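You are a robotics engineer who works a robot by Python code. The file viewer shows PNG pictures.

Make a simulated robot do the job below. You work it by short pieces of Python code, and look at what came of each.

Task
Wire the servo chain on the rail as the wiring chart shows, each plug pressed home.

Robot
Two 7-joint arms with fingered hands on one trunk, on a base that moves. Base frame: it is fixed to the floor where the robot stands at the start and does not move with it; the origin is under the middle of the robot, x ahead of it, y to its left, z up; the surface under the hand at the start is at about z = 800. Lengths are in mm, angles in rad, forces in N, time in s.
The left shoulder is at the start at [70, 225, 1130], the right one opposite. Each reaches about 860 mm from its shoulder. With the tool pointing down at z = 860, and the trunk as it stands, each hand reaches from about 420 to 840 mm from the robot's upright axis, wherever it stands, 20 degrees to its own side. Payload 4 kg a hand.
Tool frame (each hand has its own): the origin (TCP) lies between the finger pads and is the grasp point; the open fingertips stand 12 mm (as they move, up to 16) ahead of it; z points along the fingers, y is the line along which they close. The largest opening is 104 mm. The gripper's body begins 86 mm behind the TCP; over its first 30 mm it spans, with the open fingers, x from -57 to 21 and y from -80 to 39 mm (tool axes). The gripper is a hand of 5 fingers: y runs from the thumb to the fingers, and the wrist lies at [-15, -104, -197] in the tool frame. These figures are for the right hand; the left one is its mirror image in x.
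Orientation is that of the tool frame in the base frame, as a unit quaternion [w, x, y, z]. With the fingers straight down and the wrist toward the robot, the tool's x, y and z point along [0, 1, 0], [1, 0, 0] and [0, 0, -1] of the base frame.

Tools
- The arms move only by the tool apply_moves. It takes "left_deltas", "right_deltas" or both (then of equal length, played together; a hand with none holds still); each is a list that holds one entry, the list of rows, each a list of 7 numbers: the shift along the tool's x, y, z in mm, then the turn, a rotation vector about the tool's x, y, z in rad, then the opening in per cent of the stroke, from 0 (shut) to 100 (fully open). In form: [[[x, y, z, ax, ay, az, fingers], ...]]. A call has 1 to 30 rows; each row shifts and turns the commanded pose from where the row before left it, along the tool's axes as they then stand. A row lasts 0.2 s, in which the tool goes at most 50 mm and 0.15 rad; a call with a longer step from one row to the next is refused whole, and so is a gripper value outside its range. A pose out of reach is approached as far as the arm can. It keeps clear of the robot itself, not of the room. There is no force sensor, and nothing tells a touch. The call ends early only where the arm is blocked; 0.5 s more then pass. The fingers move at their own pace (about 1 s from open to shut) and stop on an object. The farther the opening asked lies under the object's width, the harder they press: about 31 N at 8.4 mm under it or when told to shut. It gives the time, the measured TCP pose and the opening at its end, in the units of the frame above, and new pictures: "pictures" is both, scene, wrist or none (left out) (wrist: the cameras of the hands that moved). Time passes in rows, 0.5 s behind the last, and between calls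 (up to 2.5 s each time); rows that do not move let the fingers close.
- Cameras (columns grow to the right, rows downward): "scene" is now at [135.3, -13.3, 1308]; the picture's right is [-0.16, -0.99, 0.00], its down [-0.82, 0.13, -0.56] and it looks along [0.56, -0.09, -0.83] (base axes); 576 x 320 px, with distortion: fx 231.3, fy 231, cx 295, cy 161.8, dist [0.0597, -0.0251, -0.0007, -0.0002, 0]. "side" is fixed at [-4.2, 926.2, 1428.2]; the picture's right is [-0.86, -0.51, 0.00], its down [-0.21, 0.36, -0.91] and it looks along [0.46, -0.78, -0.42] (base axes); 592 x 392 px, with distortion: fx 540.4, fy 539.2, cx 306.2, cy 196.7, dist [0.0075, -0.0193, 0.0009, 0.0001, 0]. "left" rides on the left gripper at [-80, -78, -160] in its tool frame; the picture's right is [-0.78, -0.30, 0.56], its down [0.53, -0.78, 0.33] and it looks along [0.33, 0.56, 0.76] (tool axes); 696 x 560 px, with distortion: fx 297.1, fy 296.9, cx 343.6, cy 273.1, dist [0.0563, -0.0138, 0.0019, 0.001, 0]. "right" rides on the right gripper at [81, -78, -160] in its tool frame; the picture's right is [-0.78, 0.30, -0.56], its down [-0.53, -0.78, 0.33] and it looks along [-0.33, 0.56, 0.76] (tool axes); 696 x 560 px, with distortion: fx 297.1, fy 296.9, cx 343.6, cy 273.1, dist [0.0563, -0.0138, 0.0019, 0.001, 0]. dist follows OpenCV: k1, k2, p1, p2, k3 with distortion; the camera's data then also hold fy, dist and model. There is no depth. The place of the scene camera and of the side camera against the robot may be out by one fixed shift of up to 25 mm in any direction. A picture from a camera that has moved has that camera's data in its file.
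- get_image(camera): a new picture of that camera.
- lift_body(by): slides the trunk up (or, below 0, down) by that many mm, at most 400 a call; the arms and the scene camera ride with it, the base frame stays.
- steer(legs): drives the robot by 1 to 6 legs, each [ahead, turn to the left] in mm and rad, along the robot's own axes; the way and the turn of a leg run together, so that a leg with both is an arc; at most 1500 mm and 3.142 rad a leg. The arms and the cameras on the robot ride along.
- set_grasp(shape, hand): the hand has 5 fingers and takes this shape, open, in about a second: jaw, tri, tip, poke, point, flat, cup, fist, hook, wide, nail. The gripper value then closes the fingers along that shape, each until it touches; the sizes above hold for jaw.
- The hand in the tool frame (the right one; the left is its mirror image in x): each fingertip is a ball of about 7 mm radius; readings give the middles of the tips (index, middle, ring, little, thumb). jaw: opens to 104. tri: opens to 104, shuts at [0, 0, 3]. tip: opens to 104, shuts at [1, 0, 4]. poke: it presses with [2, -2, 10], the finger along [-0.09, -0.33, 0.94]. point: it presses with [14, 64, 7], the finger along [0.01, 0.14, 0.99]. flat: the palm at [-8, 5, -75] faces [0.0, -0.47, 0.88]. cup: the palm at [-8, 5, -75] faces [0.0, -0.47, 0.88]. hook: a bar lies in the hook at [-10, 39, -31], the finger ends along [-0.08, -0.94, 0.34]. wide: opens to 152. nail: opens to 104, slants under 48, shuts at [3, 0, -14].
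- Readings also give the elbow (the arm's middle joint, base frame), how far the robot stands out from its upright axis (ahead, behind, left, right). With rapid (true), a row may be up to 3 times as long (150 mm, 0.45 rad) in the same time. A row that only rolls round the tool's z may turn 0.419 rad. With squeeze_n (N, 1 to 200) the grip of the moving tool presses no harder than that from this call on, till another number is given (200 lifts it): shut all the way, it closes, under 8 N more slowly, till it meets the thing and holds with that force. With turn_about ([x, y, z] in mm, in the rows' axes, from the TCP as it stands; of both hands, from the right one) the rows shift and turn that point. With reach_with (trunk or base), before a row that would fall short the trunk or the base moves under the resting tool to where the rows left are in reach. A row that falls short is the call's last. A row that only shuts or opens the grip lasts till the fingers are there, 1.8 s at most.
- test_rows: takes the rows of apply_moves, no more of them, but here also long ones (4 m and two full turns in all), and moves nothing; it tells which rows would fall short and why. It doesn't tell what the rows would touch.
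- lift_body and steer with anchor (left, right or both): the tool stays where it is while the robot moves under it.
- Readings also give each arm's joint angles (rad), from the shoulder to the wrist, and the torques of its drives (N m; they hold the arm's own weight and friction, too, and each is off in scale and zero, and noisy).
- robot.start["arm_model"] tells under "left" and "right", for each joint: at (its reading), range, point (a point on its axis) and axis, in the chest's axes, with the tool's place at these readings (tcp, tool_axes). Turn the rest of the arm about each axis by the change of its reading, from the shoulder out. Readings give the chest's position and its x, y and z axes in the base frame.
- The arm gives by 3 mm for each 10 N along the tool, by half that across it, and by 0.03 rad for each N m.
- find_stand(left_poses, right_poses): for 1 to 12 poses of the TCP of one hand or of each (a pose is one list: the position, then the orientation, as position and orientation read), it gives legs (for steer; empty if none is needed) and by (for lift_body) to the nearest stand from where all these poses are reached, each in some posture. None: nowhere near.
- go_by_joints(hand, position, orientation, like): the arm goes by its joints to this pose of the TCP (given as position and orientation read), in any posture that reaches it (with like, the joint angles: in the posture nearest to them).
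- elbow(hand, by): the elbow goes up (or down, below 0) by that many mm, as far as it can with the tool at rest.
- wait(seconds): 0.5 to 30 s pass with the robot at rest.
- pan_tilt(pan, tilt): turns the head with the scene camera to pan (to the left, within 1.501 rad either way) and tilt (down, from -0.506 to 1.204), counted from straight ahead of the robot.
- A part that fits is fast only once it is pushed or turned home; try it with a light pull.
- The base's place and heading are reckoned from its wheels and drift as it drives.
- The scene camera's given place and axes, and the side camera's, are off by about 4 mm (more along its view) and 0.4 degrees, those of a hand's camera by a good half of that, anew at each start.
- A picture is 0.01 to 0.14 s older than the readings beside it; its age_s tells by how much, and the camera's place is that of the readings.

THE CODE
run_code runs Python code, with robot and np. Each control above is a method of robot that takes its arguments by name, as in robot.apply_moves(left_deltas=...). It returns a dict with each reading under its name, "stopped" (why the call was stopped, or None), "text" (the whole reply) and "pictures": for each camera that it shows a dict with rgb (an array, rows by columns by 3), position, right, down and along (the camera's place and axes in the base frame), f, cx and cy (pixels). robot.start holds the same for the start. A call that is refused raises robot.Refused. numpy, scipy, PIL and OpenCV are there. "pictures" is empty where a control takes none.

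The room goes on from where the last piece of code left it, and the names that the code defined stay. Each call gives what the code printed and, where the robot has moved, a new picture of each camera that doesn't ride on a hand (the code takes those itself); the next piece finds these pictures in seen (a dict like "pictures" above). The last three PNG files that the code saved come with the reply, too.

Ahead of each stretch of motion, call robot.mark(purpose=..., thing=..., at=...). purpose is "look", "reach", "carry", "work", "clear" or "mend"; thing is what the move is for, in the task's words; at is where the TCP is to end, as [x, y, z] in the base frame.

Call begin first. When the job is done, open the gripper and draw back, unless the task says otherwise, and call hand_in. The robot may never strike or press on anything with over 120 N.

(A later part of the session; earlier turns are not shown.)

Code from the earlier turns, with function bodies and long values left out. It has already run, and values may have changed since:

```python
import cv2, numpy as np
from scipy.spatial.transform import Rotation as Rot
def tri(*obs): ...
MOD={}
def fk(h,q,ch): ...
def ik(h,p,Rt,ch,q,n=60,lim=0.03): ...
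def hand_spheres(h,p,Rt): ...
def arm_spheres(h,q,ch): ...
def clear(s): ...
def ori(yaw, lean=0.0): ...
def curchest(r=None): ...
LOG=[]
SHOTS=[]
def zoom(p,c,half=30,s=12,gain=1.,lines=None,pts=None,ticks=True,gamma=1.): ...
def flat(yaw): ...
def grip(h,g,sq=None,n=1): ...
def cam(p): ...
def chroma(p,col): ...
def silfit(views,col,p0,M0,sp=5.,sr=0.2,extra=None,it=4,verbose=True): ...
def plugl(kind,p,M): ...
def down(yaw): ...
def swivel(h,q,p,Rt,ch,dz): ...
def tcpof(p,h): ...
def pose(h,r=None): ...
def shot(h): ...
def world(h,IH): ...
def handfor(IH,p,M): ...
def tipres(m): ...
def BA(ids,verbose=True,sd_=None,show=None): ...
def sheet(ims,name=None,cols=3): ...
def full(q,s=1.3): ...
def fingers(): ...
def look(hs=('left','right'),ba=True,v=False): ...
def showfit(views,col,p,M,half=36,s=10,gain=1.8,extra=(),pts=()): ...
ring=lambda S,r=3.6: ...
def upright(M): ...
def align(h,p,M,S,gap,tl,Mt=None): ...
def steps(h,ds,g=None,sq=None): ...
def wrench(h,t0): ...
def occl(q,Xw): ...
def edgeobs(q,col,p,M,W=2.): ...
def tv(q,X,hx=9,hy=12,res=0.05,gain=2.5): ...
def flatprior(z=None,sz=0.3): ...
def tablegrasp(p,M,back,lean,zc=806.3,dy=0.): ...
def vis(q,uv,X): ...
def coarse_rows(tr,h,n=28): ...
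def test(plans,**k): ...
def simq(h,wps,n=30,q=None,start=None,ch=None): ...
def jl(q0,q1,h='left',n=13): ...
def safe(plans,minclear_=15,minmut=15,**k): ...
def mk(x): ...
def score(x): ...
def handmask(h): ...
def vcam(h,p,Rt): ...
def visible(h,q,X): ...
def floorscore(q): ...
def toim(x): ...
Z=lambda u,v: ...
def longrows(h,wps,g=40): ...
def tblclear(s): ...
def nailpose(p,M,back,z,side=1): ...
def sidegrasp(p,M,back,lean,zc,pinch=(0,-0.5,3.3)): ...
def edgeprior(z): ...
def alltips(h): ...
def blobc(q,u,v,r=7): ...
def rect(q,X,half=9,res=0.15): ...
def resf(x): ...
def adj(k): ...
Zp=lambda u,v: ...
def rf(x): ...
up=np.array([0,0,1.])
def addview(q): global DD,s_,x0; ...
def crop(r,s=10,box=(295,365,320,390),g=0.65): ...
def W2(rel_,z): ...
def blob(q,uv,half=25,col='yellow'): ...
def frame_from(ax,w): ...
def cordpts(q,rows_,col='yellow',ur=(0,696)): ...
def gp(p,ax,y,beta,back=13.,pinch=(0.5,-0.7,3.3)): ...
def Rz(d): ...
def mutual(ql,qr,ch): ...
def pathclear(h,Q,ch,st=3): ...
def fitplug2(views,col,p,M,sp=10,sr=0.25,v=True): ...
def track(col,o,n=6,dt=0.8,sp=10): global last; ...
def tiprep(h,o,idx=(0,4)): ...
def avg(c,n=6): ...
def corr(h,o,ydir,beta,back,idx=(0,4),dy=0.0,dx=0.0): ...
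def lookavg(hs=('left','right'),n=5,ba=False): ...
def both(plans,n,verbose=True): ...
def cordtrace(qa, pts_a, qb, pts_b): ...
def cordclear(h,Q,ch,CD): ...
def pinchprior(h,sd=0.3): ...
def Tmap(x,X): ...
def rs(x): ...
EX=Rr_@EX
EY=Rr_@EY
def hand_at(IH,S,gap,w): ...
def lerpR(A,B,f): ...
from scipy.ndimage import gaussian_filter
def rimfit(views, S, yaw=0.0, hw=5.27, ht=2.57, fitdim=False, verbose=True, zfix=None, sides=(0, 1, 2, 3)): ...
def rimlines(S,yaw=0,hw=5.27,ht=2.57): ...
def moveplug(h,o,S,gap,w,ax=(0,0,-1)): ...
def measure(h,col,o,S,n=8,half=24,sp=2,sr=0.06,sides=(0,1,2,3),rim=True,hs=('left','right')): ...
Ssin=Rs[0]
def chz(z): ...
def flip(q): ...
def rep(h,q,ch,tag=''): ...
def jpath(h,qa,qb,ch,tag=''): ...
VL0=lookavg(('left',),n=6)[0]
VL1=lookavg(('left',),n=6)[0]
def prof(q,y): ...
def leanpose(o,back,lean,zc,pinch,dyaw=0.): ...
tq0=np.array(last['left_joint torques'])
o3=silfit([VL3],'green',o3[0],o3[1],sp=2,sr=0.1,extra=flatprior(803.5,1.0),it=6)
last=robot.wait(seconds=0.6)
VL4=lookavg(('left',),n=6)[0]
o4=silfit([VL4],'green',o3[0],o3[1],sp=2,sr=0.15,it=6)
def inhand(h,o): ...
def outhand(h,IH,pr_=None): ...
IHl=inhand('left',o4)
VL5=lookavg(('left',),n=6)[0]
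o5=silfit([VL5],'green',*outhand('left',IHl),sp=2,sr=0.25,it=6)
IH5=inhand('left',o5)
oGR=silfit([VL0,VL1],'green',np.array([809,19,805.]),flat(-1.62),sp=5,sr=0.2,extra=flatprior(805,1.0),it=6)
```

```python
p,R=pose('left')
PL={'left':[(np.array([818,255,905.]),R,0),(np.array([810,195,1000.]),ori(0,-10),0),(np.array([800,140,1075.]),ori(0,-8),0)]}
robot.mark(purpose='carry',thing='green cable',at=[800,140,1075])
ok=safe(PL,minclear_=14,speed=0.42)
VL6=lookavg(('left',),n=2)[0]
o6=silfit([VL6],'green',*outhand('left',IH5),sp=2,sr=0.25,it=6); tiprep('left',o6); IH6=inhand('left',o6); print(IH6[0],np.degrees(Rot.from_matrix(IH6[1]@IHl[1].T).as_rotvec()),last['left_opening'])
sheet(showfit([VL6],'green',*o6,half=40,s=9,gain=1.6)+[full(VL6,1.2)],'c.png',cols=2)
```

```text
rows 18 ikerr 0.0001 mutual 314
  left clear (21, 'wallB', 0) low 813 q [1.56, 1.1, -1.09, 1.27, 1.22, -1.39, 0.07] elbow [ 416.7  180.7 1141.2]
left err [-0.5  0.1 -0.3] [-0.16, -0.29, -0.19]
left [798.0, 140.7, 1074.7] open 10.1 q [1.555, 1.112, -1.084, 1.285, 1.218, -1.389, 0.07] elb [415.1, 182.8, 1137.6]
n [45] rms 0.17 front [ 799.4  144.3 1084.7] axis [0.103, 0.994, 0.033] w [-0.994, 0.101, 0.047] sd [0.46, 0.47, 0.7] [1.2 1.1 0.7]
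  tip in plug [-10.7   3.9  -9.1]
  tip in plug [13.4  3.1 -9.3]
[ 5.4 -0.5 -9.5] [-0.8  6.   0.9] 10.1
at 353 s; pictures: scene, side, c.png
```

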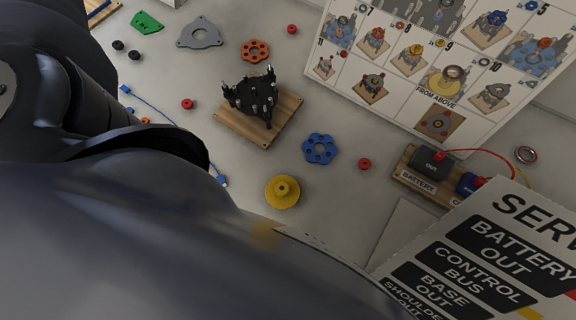

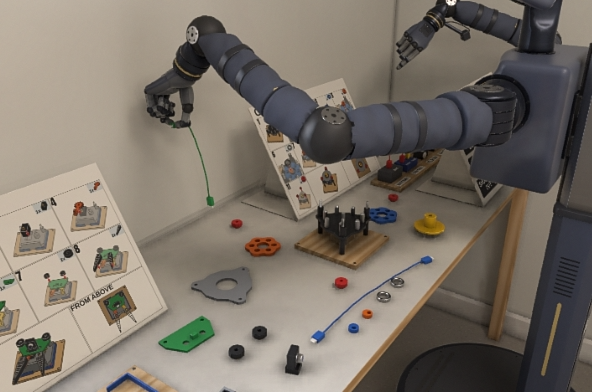

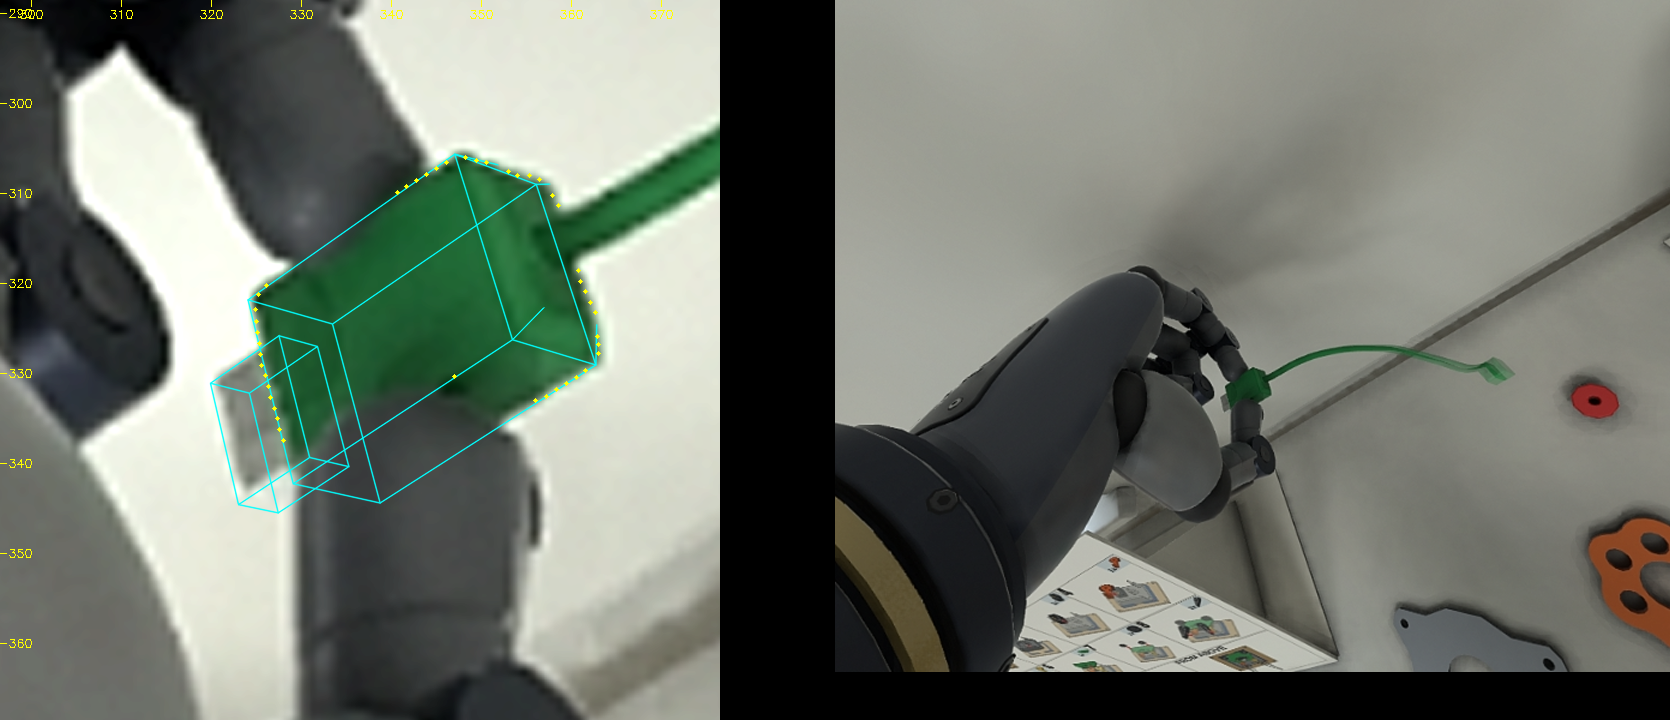

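```python
chU=chz(1317); dz=np.array([0,0,1317-last['chest position'][2]])
def simboth(PLs,starts,qs,ch,n=30,tag=''):
    out={}
    for h in ('left','right'):
        out[h]=simq(h,[w[:2] for w in PLs[h]],n=n,q=qs[h],start=starts[h],ch=ch)[2] if h in PLs else np.array([qs[h]]*n)
    m=min(len(out['left']),len(out['right'])); mu=[mutual(out['left'][i],out['right'][i],ch) for i in range(m)]
    dd=[np.linalg.norm(fk('left',out['left'][i],ch)[0]-fk('right',out['right'][i],ch)[0]) for i in range(m)]
    print('--',tag,'n',m,'mutual',round(min(mu)),int(np.argmin(mu)),'end',round(mu[-1]),'dist max/end',round(max(dd)),round(dd[-1]))
    for h in PLs:
        Q=out[h]; rg=MOD[h]['rg']; pc=pathclear(h,Q,ch,2); e=np.linalg.norm(fk(h,Q[-1],ch)[0]-PLs[h][-1][0])
        print('  ',h,'err %.1f mg %.2f'%(e,np.minimum(Q-rg[:,0],rg[:,1]-Q).min()),round(pc[0]),pc[1],np.round(Q[-1],2).tolist(),'j2max %.2f'%Q[:,1].max(),'min|j6| %.2f'%np.abs(Q[:,5]).min())
    q2={h:out[h][-1] for h in out}; s2={h:fk(h,q2[h],ch)[:2] for h in out}
    return s2,q2
A=lambda *v:np.array(v,float)
st={h:(pose(h)[0]+dz,pose(h)[1]) for h in ('left','right')}; qs={h:np.array(last[h+'_joint angles']) for h in st}
L1=A(600,-450,1250); B=A(555,-450,1015)
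pg,Rg=gp(B,[0,0,-1],EY,-20,back=15)
P1={'left':[(A(720,40,1265),ori(-15,-8)),(A(640,-220,1260),ori(-55,-8)),(L1,ori(-90,-8))],'right':[(A(610,-640,1220),ori(90,20)),(A(620,-570,1120),ori(90,-5)),(pg+A(65,-20,0),Rg)]}
s,q=simboth(P1,st,qs,chU,tag='carry')
s,q=simboth({'right':[(pg,Rg)]},s,q,chU,n=8,tag='grasp')
hs,Rs=gp(Ssin+up*10,[0,0,-1],EY,-20,back=15)
for Lw,Rw in ((A(560,-690,960),ori(-45,30)),(A(590,-700,960),ori(-30,45)),(A(600,-690,990),ori(-20,50))):
    P2={'left':[(A(595,-540,1180),ori(-80,0)),(A(585,-640,1060),ori(-60,15)),(Lw,Rw)],'right':[(A(560,-620,1020),Rg),(A(530,-770,950),Rs),(hs+up*15,Rs)]}
    s2,q2=simboth(P2,s,q,chU,tag='to socket')
```

```text
-- carry n 30 mutual 53 29 end 53 dist max/end 828 219
   left err 0.0 mg 0.51 38 wallB [1.56, 0.23, -1.16, 1.63, 1.57, -1.32, -0.2] j2max 1.24 min|j6| 1.32
   right err 0.0 mg 0.70 37 cyc [1.48, 0.64, -1.75, 1.36, -0.84, 1.2, 2.17] j2max 1.37 min|j6| 1.18
-- grasp n 8 mutual 48 7 end 48 dist max/end 221 221
   right err 0.0 mg 0.68 37 cyc [1.5, 0.75, -1.8, 1.67, -0.91, 1.04, 2.32] j2max 0.75 min|j6| 1.04
-- to socket n 30 mutual 23 15 end 77 dist max/end 221 159
   left err 0.0 mg 0.04 97 chart [1.04, -0.36, -1.43, 0.82, 1.18, -0.68, 0.48] j2max 0.23 min|j6| 0.68
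   right err 0.0 mg 0.47 51 wallR [1.13, 0.94, -1.81, 0.7, -0.75, 1.54, 1.21] j2max 1.07 min|j6| 1.04
-- to socket n 30 mutual -23 12 end 77 dist max/end 221 164
   left err 0.0 mg 0.06 79 cyc [0.94, -0.33, -1.34, 0.79, 1.14, -0.5, 0.68] j2max 0.23 min|j6| 0.50
   right err 0.0 mg 0.47 51 wallR [1.13, 0.94, -1.81, 0.7, -0.75, 1.54, 1.21] j2max 1.07 min|j6| 1.04
-- to socket n 30 mutual -30 11 end 101 dist max/end 221 192
   left err 0.0 mg 0.13 86 cyc [0.9, -0.24, -1.29, 1.02, 0.72, -0.53, 1.18] j2max 0.23 min|j6| 0.53
   right err 0.0 mg 0.47 51 wallR [1.13, 0.94, -1.81, 0.7, -0.75, 1.54, 1.21] j2max 1.07 min|j6| 1.04
at 353 s; pictures: none, as the robot has not moved
```

```python
robot.mark(purpose='carry',thing='green cable',at=[600,-450,1250])
last=robot.lift_body(by=185); LOG.append(last); print(last['stopped'],last['chest position'],last['left_opening'])
P1={'left':[(A(715,40,1262),ori(-15,-8),0),(A(640,-220,1258),ori(-55,-8),0),(L1,ori(-90,-8),0)],'right':[(A(610,-640,1220),ori(90,20),30),(A(615,-580,1120),ori(90,-5),34),(pg+A(55,-35,0),Rg,36)]}
if last['left_opening']>6:
    ok=safe(P1,speed=0.55)
    V=lookavg(n=1)
    o6=silfit([V[0]],'green',*outhand('left',IH6),sp=2,sr=0.25,it=6); tiprep('left',o6); IH7=inhand('left',o6); print(IH7[0],np.degrees(Rot.from_matrix(IH7[1]@IHl[1].T).as_rotvec()),last['left_opening'])
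    sheet([full(V[0],1.2),full(V[1],1.2)],'a.png',cols=2); sheet(showfit([V[0]],'green',*o6,half=40,s=9,gain=1.6),'b.png')
```

```text
None [135.7, -306.9, 1318.0] 10.1
rows 31 ikerr 0.0002 mutual 67
  left clear (38, 'wallB', 0) low 1239 q [1.57, 0.24, -1.17, 1.63, 1.58, -1.31, -0.2] elbow [ 556.1  -61.3 1327. ]
  right clear (45, 'cyc', 31) low 1022 q [1.48, 0.69, -1.76, 1.4, -0.85, 1.19, 2.16] elbow [ 430.  -756.2 1290.6]
left err [-2.   1.6  3.1] [-0.4, 0.19, 0.06]
right err [ 0.4 -1.5  1.8] [-0.67, -0.11, 0.16]
left [596.8, -448.0, 1253.0] open 10.9 q [1.576, 0.243, -1.162, 1.641, 1.588, -1.314, -0.197] elb [552.0, -60.4, 1321.1]
right [612.3, -485.6, 1035.5] open 34.4 q [1.501, 0.682, -1.77, 1.4, -0.845, 1.201, 2.162] elb [433.4, -753.9, 1294.6]
n [48] rms 0.13 front [ 602.  -448.4 1264.1] axis [0.992, -0.088, 0.086] w [0.085, 0.996, 0.028] sd [0.44, 0.44, 0.66] [1.7 1.5 0.9]
  tip in plug [-11.    2.4  -8.2]
  tip in plug [13.7  2.9 -9. ]
[  5.4  -0.2 -10.4] [-1.7  9.   0.3] 10.9
at 366 s; pictures: scene, side, a.png, b.png
```

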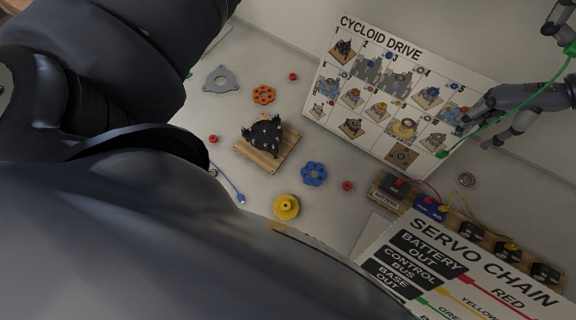

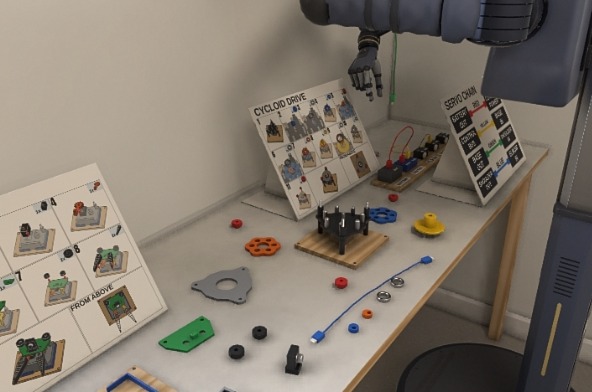

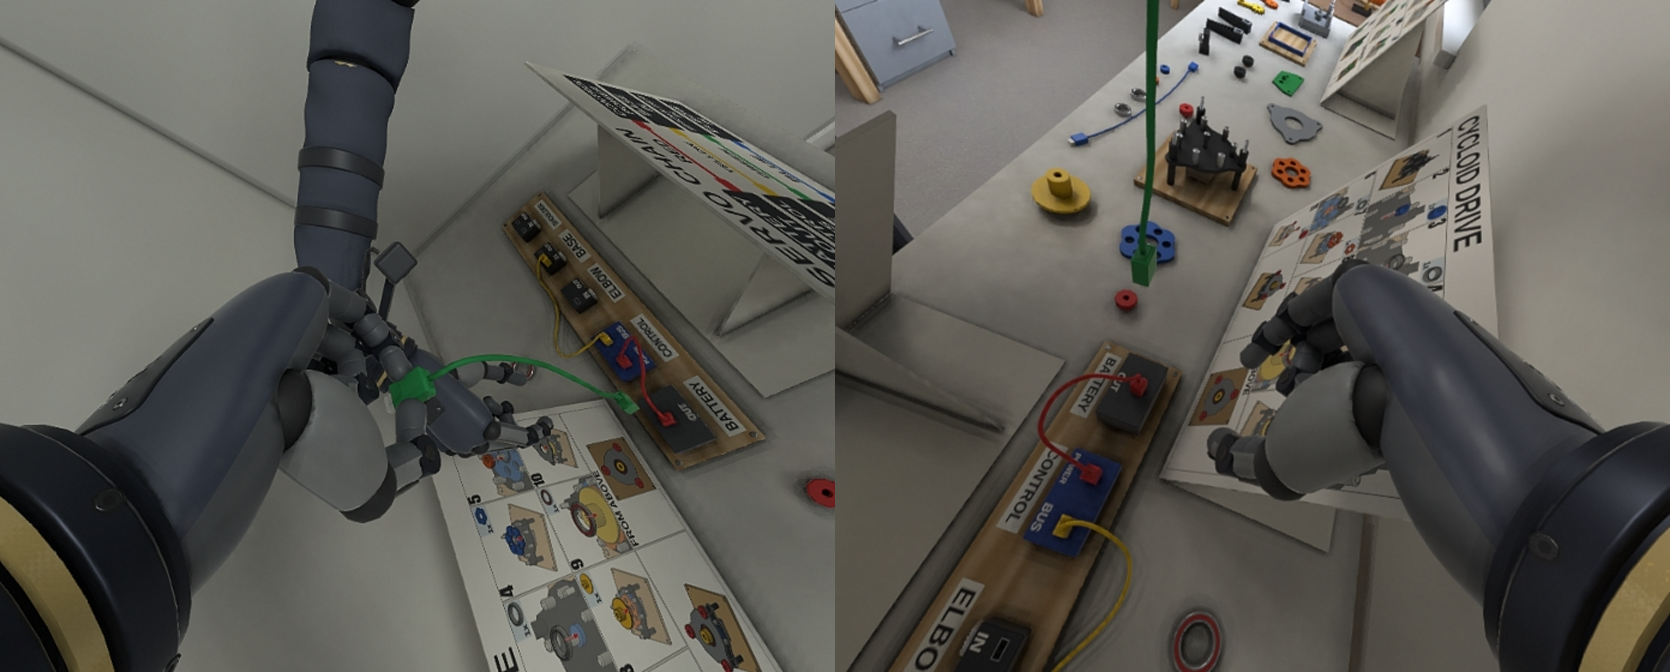

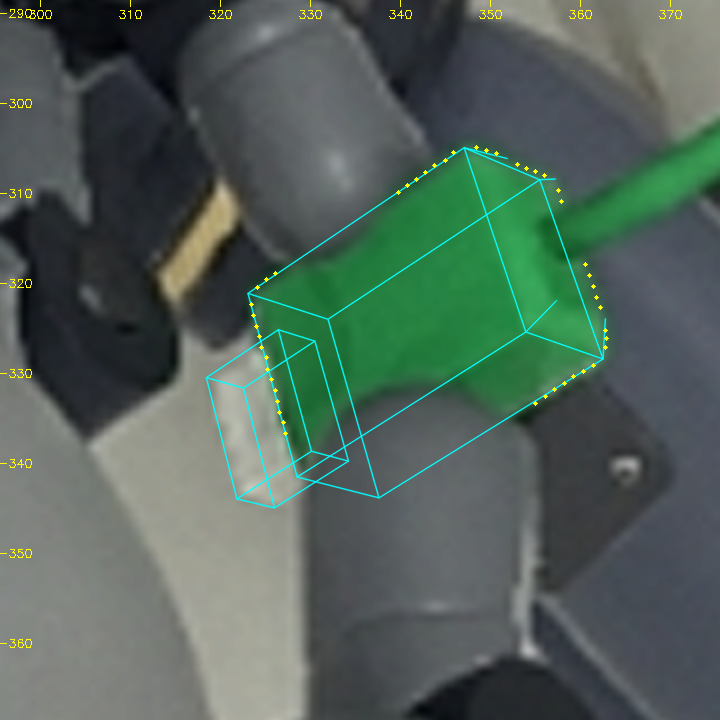

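```python
V=look(ba=True)
def blobat(q,col,uv,r=25):
    m=chroma(q,col)[1]; u,v=int(uv[0]),int(uv[1]); sub=gaussian_filter(m[v-r:v+r,u-r:u+r].astype(float),2.5); k=np.unravel_index(np.argmax(sub),sub.shape); return (u-r+k[1],v-r+k[0])
ua=blobat(V[0],'green',(625/1.2,402/1.2)); ub=blobat(V[1],'green',((1144-835)/1.2,266/1.2))
c,e=tri((V[0],*ua),(V[1],*ub)); print(c,e)
oB=fitplug2(V,'green',c-up*11,frame_from([0,0,-1],EY))
out,V=track('green',oB,n=2,dt=0.6)
oB=out[-1]
sheet(showfit(V,'green',*oB,half=22,s=16,gain=1.7)+[zoom(q,oB[0],half=22,s=16,gain=1.9) for q in V],'a.png',cols=2)
```

```text
[ 539.6 -440.8 1048.4] [1.1 1.1]
n [45, 53] rms 0.23 front [ 540.5 -439.4 1038. ] axis [0.027, 0.061, -0.998] w [-0.035, 0.998, 0.06] sd [0.05, 0.07, 0.12] [0.5 0.3 0.5]
366.9 [ 540.1 -441.4 1038.7] [ 0.  0. -1.] [-0.  1.  0.]
367.5 [ 540.1 -441.4 1038.8] [ 0.   0.1 -1. ] [-0.   1.   0.1]
at 368 s; pictures: scene, side, a.png
```

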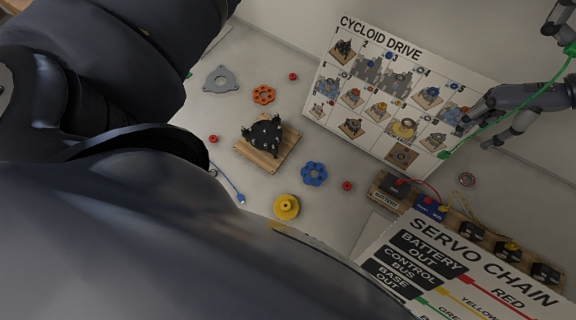

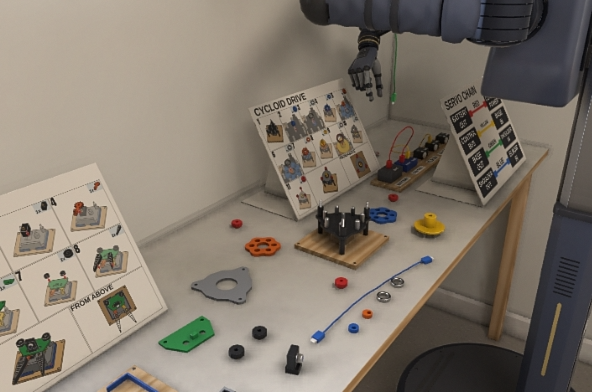

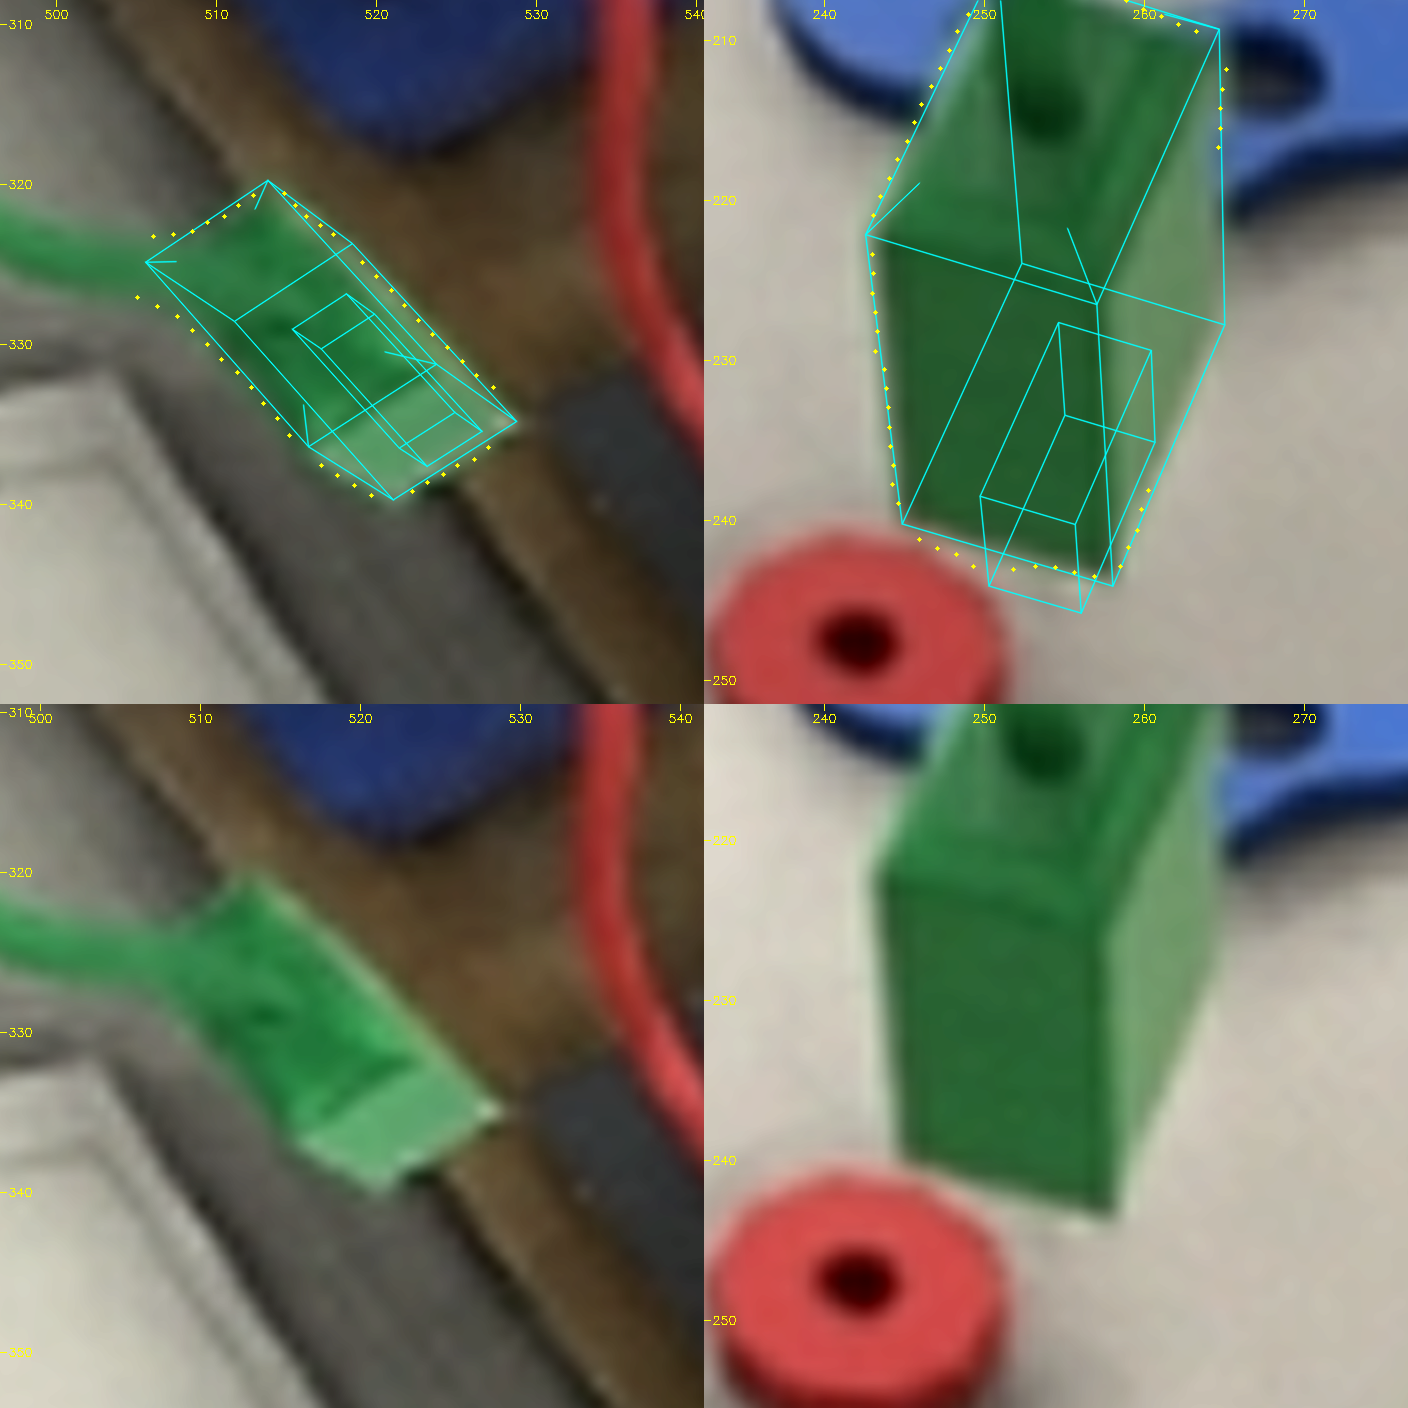

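```python
V=lookavg(n=5); oB=silfit(V,'green',*oB,sp=2,sr=0.1,it=6)
wB=oB[1][:,0]*np.sign(oB[1][:,0]@EY)
pg,Rg=corr('right',oB,wB,-18,15.0)
x0=np.cross(wB,oB[1][:,2])
PL={'right':[(pg-x0*38,Rg,32),(pg,Rg,30)]}
robot.mark(purpose='reach',thing='green cable, hanging plug',at=[float(v) for v in pg])
ok=safe(PL,speed=0.33)
last=robot.wait(seconds=0.5)
V=lookavg(n=3); oB2=silfit(V,'green',*oB,sp=3,sr=0.15,it=7); tiprep('right',oB2)
sheet(showfit(V,'green',*oB2,half=30,s=12,gain=1.7)+[zoom(q,oB2[0],half=30,s=12,gain=1.9) for q in V],'a.png',cols=2)
```

```text
n [42, 56] rms 0.29 front [ 540.1 -441.5 1038.6] axis [0.031, 0.034, -0.999] w [-0.038, 0.999, 0.033] sd [0.05, 0.09, 0.14] [0.6 0.3 0.5]
rows 10 ikerr 0.0002 mutual 25
  right clear (45, 'cyc', 0) low 1024 q [1.55, 0.77, -1.78, 1.76, -0.91, 1.06, 2.26] elbow [ 411.8 -774.7 1305.6]
right err [-0.9  0.4 -0.2] [0.38, -0.26, -0.18]
right [541.9, -441.9, 1057.2] open 30.1 q [1.541, 0.771, -1.766, 1.765, -0.918, 1.061, 2.265] elb [411.4, -773.8, 1303.5]
n [42, 55] rms 0.42 front [ 539.1 -441.8 1038.9] axis [0.024, 0.058, -0.998] w [-0.051, 0.997, 0.057] sd [0.05, 0.07, 0.18] [0.4 0.4 0.5]
  tip in plug [ 25.4   0.  -13.1]
  tip in plug [-22.1  -0.1 -15.3]
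at 371 s; pictures: scene, side, a.png
```

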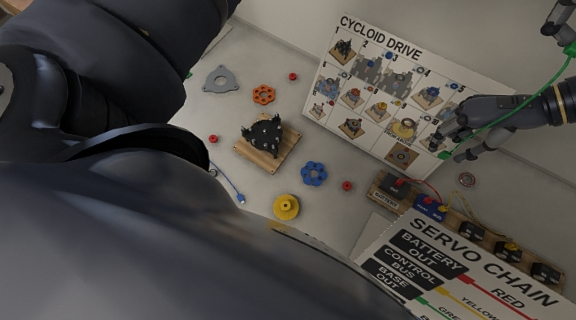

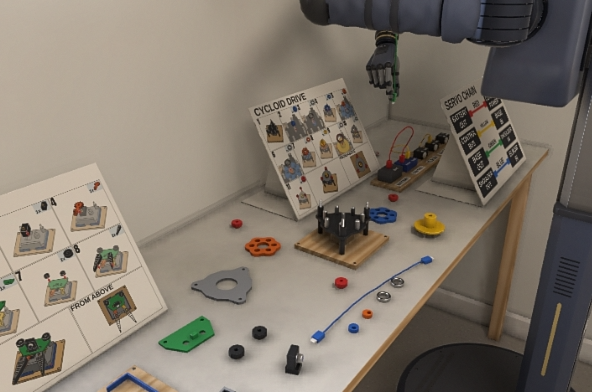

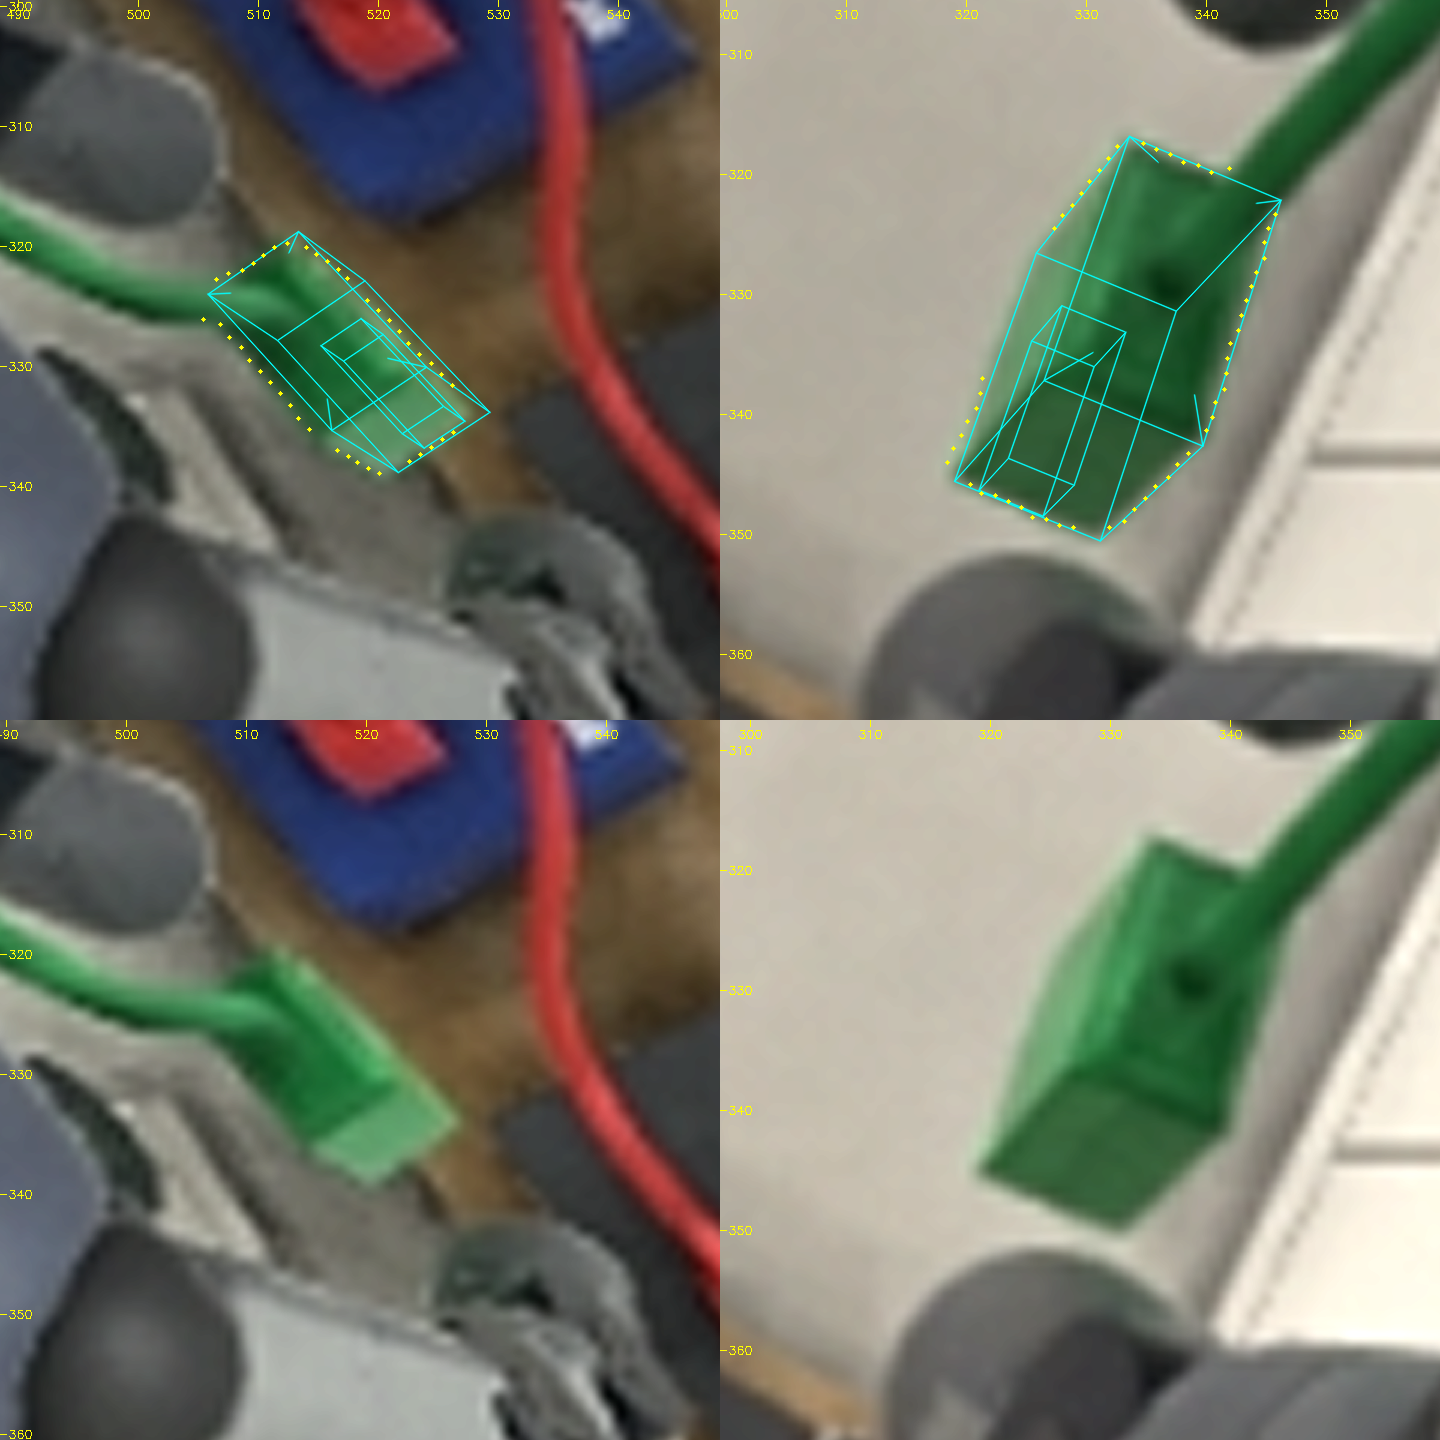

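```python
V=lookavg(n=5,ba=True); oB2=silfit(V,'green',*oB2,sp=3,sr=0.15,it=7)
def tips_c(q):  # fingertips by the corrected camera pose
    h=q['hand']; Rq=np.column_stack([q['right'],q['down'],q['along']]); raw=SHOTS[q['id']]; 
    q0=dict(raw); q0.pop('d',None); q0=cam(q0); R0=np.column_stack([q0['right'],q0['down'],q0['along']])
    D=Rq@R0.T; return [q['position']+D@(t-q0['position']) for t in alltips(h)]
def tiprep2(q,o):
    t=tips_c(q); r=[o[1].T@(t[i]-o[0]) for i in (0,4)]; print('  tips(corr) in plug',np.round(r[0],1),np.round(r[1],1)); return r
tiprep('right',oB2); tiprep2(V[1],oB2)
o1=silfit([V[1]],'green',*oB2,sp=3,sr=0.15,it=7); tiprep2(V[1],o1)
sheet(showfit(V,'green',*oB2,half=24,s=14,gain=1.7),'a.png',cols=2)
```

```text
n [43, 54] rms 0.21 front [ 540.  -441.5 1037.9] axis [0.007, 0.05, -0.999] w [-0.048, 0.998, 0.05] sd [0.04, 0.07, 0.17] [0.4 0.3 0.5]
  tip in plug [ 25.2  -1.1 -14.3]
  tip in plug [-22.4  -1.2 -16.1]
  tips(corr) in plug [ 25.   -0.1 -14.3] [-22.5  -0.2 -16.2]
n [52] rms 0.19 front [ 539.7 -442.1 1039.4] axis [0.008, 0.062, -0.998] w [-0.054, 0.997, 0.061] sd [0.26, 0.69, 1.49] [0.8 0.5 0.7]
  tips(corr) in plug [ 25.7   0.4 -12.6] [-21.9   0.  -15. ]
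at 371 s; pictures: a.png
```

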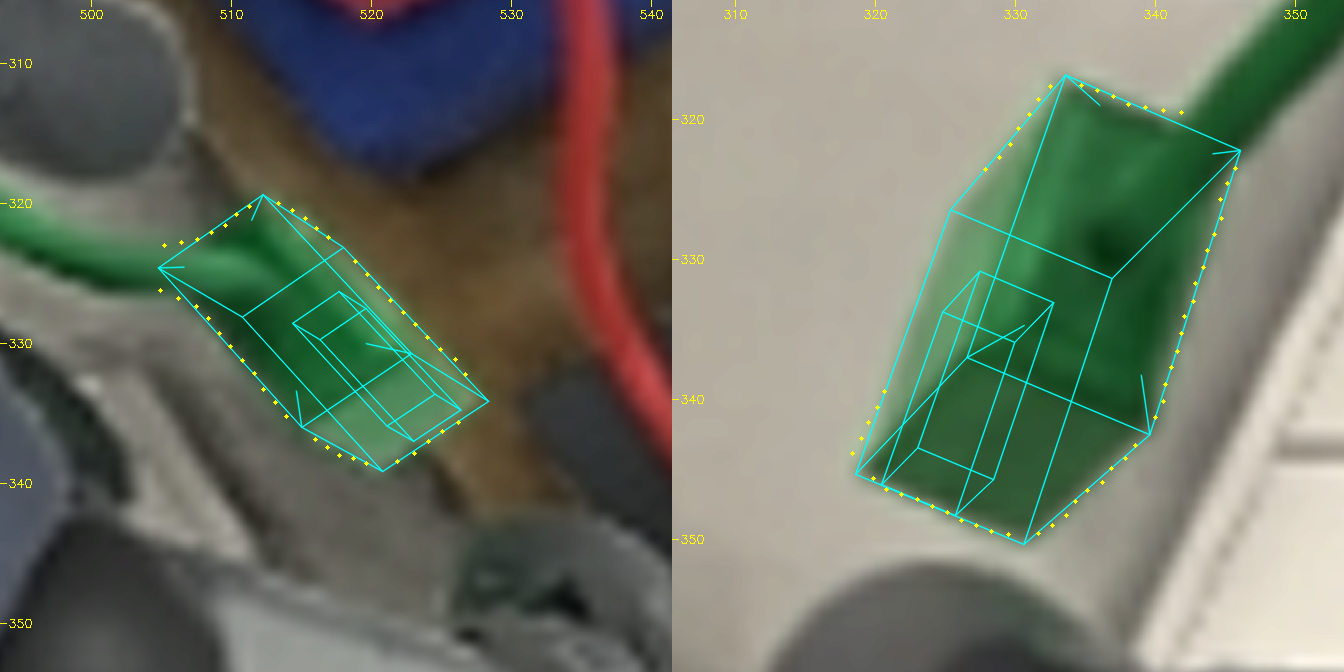

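```python
grip('right',0,sq=7,n=4)
if last['right_opening']>14: last=robot.wait(seconds=0.5); print(last['right_opening'])
V=lookavg(n=5,ba=True); oB3=silfit(V,'green',*oB2,sp=3,sr=0.2,it=7); tiprep2(V[1],oB3)
IHr=inhand('right',oB3); print(IHr[0],IHr[1].round(2).tolist(),last['left_opening'])
o6=silfit([V[0]],'green',*outhand('left',IH7),sp=2,sr=0.25,it=6); tiprep2(V[0],o6); IH8=inhand('left',o6); print(IH8[0],np.degrees(Rot.from_matrix(IH8[1]@IHl[1].T).as_rotvec()))
sheet(showfit(V,'green',*oB3,half=24,s=14,gain=1.7)+[zoom(q,oB3[0],half=24,s=14,gain=1.9) for q in V],'a.png',cols=2)
```

```text
right opening 9.6 [2.0, 8.8, 3.8] [0.5, -15.0, 2.9] [541.8, -441.5, 1057.1]
n [24, 22] rms 0.24 front [ 539.3 -442.2 1038.7] axis [-0.018, 0.061, -0.998] w [-0.097, 0.993, 0.063] sd [0.08, 0.3, 0.26] [2.2 0.5 0.8]
  tips(corr) in plug [ 11.2  -0.7 -14.4] [-12.6  -0.5 -15.4]
[-4.1 -2.1 17.2] [[0.07, -0.96, -0.26], [1.0, 0.06, 0.02], [-0.01, -0.26, 0.97]] 10.9
n [48] rms 0.12 front [ 601.9 -448.  1263.3] axis [0.993, -0.083, 0.081] w [0.079, 0.996, 0.042] sd [0.42, 0.41, 0.62] [1.1 1.2 0.8]
  tips(corr) in plug [-11.    2.5  -8.2] [13.6  2.6 -8.8]
[ 5.1 -0.6 -9.7] [-0.8  8.7  0.1]
at 373 s; pictures: scene, side, a.png
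```

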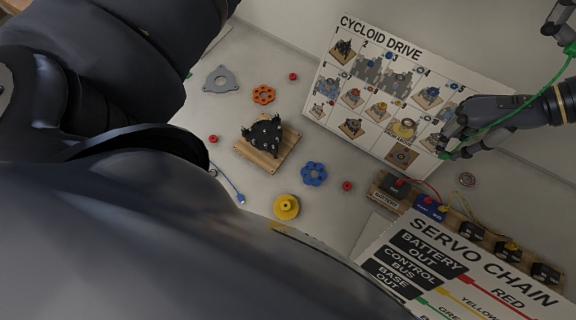

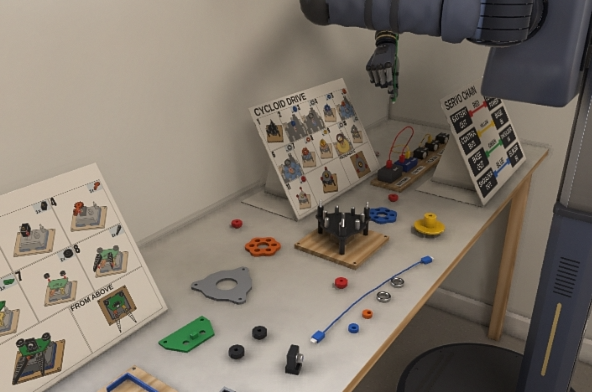

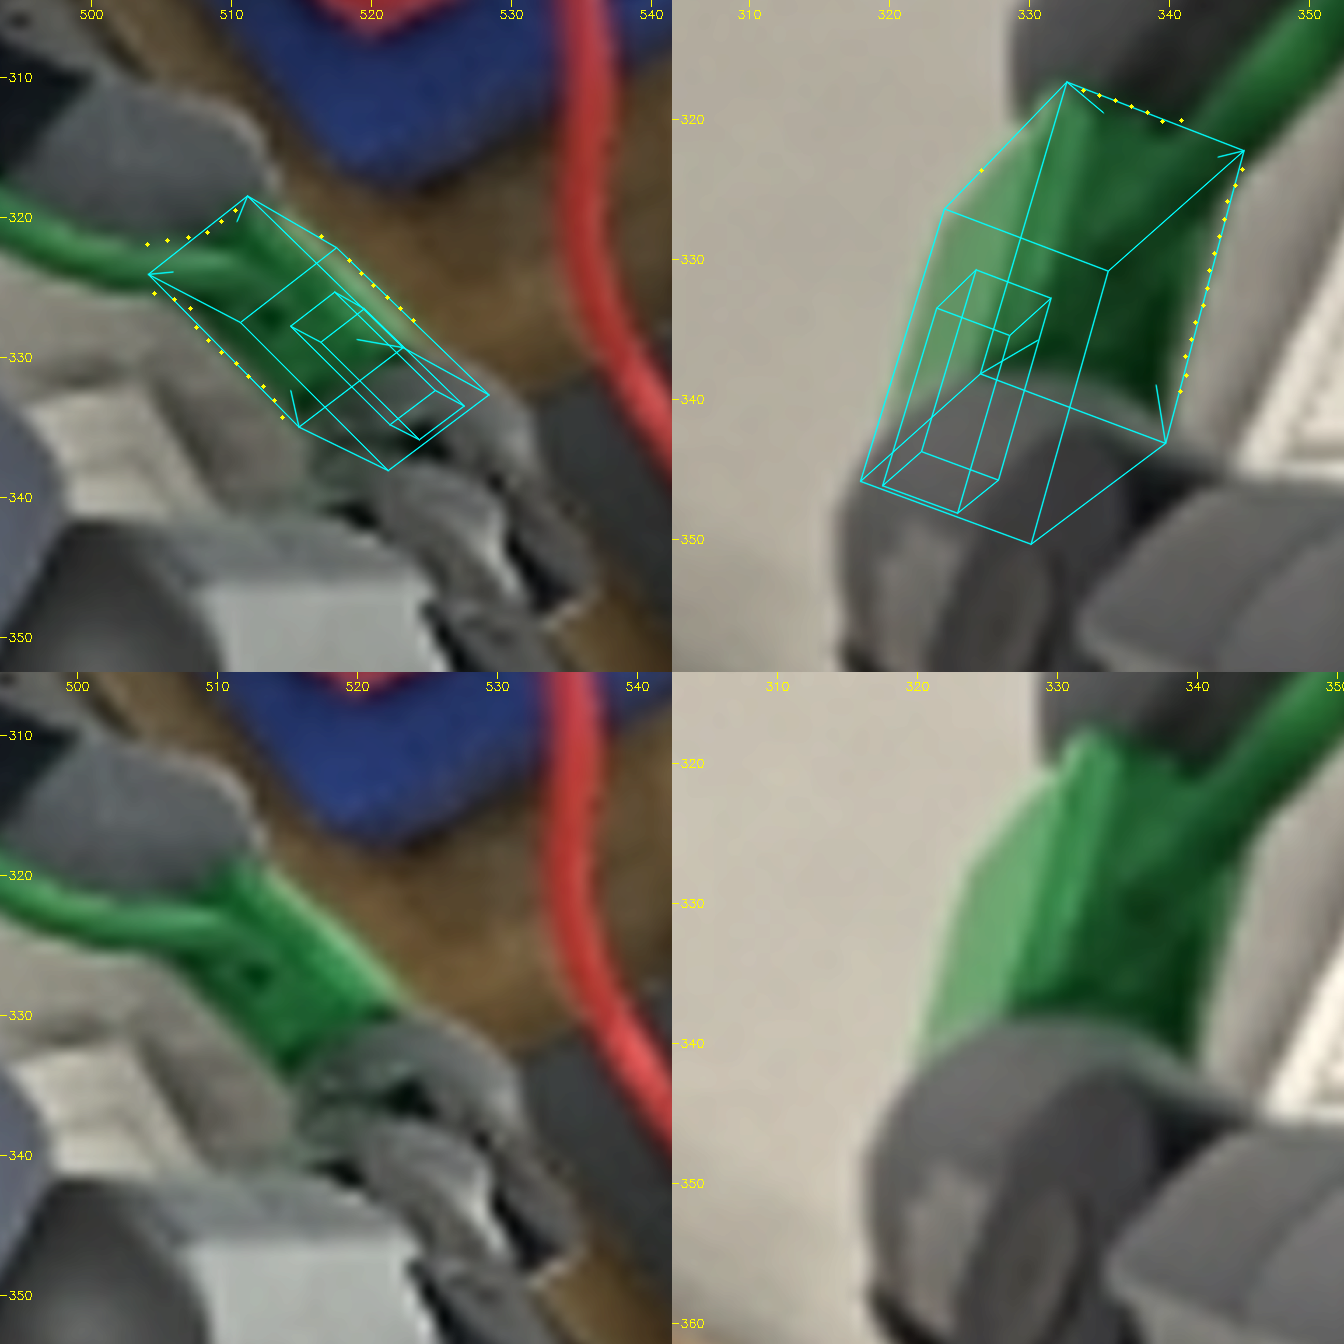

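```python
ch0=curchest()
st={h:pose(h) for h in ('left','right')}; qs={h:np.array(last[h+'_joint angles']) for h in st}
wsign=np.sign(oB3[1][:,0]@EY)
hs,Rs=hand_at(IHr,Ssin,22,EY*wsign)
def cordend(IH,p,R): return p+R@(IH[0]-IH[1][:,2]*38)
def occl(c,X,sph):
    d=X-c; L=np.linalg.norm(d); d/=L; t=np.clip((sph[:,:3]-c)@d,0,L); return float((np.linalg.norm(sph[:,:3]-c-t[:,None]*d,axis=1)-sph[:,3]).min())
qr_s=simq('right',[(A(560,-620,1020),Rs),(A(530,-770,950),Rs),(hs,Rs)],n=20)[2][-1]; rep('right',qr_s,ch0)
hs0,_=hand_at(IHr,Ssin,0,EY*wsign); sphR=hand_spheres('right',hs0+up*8,Rs)
res=[]
for x in (520,560,600):
 for y in (-680,-710):
  for z in (930,970):
   for yaw in (-60,-45,-25):
    for lean in (10,30,50):
        p=A(x,y,z);R=ori(yaw,lean); d=np.linalg.norm(cordend(IH8,p,R)-(Ssin+up*38))
        if d>170: continue
        q,e=ik('left',p,R,ch0,np.array([1.0,-0.3,-1.35,0.85,1.1,-0.6,0.6]),40,0.0)
        if e>1e-3: continue
        rg=MOD['left']['rg']; mg=np.minimum(q-rg[:,0],rg[:,1]-q).min(); c=min(clear(arm_spheres('left',q,ch0)).values()); mu=mutual(q,qr_s,ch0)
        vc=vcam('left',p,R); vis=visible('left',vc,np.array([Ssin,Ssin+up*25])).all(); dv=vc['position']-Ssin
        res.append((x,y,z,yaw,lean,round(d),round(mg,2),round(c),round(mu),vis,dv.round().tolist(),round(occl(vc['position'],Ssin+up*3,sphR))))
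for r in res:
    if r[6]>0.05 and r[7]>25 and r[8]>30 and r[9]: print(r)
```

```text
right [1.15, 1.05, -1.82, 0.89, -0.74, 1.37, 1.26] mg 0.64 elb [ 318. -828. 1237.] {'chart': 62, 'wallR': 53}
(520, -680, 930, -45, 30, 149, np.float64(0.1), 67, 73, np.True_, [-29.0, 205.0, 271.0], -4)
(520, -680, 930, -45, 50, 158, np.float64(0.12), 78, 72, np.True_, [17.0, 244.0, 257.0], -6)
(520, -680, 930, -25, 30, 145, np.float64(0.12), 31, 77, np.True_, [-50.0, 186.0, 271.0], -2)
(520, -680, 930, -25, 50, 156, np.float64(0.21), 44, 76, np.True_, [-20.0, 239.0, 257.0], -4)
(520, -710, 930, -25, 50, 132, np.float64(0.11), 31, 47, np.True_, [-20.0, 209.0, 257.0], -4)
(520, -710, 970, -25, 50, 161, np.float64(0.13), 38, 53, np.True_, [-20.0, 209.0, 297.0], -4)
(560, -680, 930, -25, 30, 150, np.float64(0.1), 57, 90, np.True_, [-10.0, 186.0, 271.0], -4)
(560, -680, 930, -25, 50, 162, np.float64(0.19), 70, 89, np.True_, [20.0, 239.0, 257.0], -6)
(560, -710, 930, -25, 50, 140, np.float64(0.07), 56, 61, np.True_, [20.0, 209.0, 257.0], -7)
(560, -710, 970, -25, 50, 168, np.float64(0.11), 65, 64, np.True_, [20.0, 209.0, 297.0], -6)
(600, -680, 930, -25, 30, 166, np.float64(0.06), 80, 100, np.True_, [30.0, 186.0, 271.0], -8)
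at 373 s; pictures: none, as the robot has not moved
```

```python
def watchsearch(S,sphR,qr_s,IHL,xs,ys,zs,yaws,leans,dmax=175,q0=A(1.0,-0.3,-1.35,0.85,1.1,-0.6,0.6),anchor=None,gap=8):
    res=[]; anchor=S+up*38 if anchor is None else anchor
    for x in xs:
     for y in ys:
      for z in zs:
       for yaw in yaws:
        for lean in leans:
            p=A(x,y,z);R=ori(yaw,lean); d=np.linalg.norm(cordend(IHL,p,R)-anchor) if IHL else 0
            if d>dmax: continue
            vc=vcam('left',p,R)
            if not visible('left',vc,np.array([S,S+up*25])).all(): continue
            oc=min(occl(vc['position'],S+up*(gap-4),sphR),occl(vc['position'],S+up*gap-EX*4,sphR))
            if oc<0: continue
            q,e=ik('left',p,R,ch0,q0,30,0.0)
            if e>1e-3: continue
            rg=MOD['left']['rg']; mg=np.minimum(q-rg[:,0],rg[:,1]-q).min(); sp=arm_spheres('left',q,ch0); c=min(clear(sp).values()); mu=mutual(q,qr_s,ch0)
            dv=vc['position']-S
            if mg>0.03 and c>20 and mu>22: res.append((round(oc,1),x,y,z,yaw,lean,round(d),round(float(mg),2),round(c),round(mu),dv.round().tolist(),np.round(q,2).tolist()))
    res.sort(key=lambda r:-r[0]); return res
res=watchsearch(Ssin,sphR,qr_s,IH8,(500,540,580,620),(-650,-680,-710),(900,930,970),(-100,-80,-60,-40,-20),(-25,-10,5,20,40,65,85))
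print(len(res))
for r in res[:25]: print(r)
```

```text
3
(0.6, 500, -680, 970, -40, 20, 170, 0.08, 67, 82, [-77.0, 179.0, 310.0], [1.04, -0.32, -1.54, 1.19, 0.7, -0.91, 1.06])
(0.4, 500, -680, 900, -40, 20, 132, 0.05, 22, 66, [-77.0, 179.0, 240.0], [0.93, -0.35, -1.61, 1.03, 0.65, -0.76, 1.02])
(0.4, 500, -680, 930, -40, 20, 145, 0.07, 36, 71, [-77.0, 179.0, 270.0], [0.98, -0.34, -1.58, 1.11, 0.67, -0.83, 1.04])
at 373 s; pictures: none, as the robot has not moved
```

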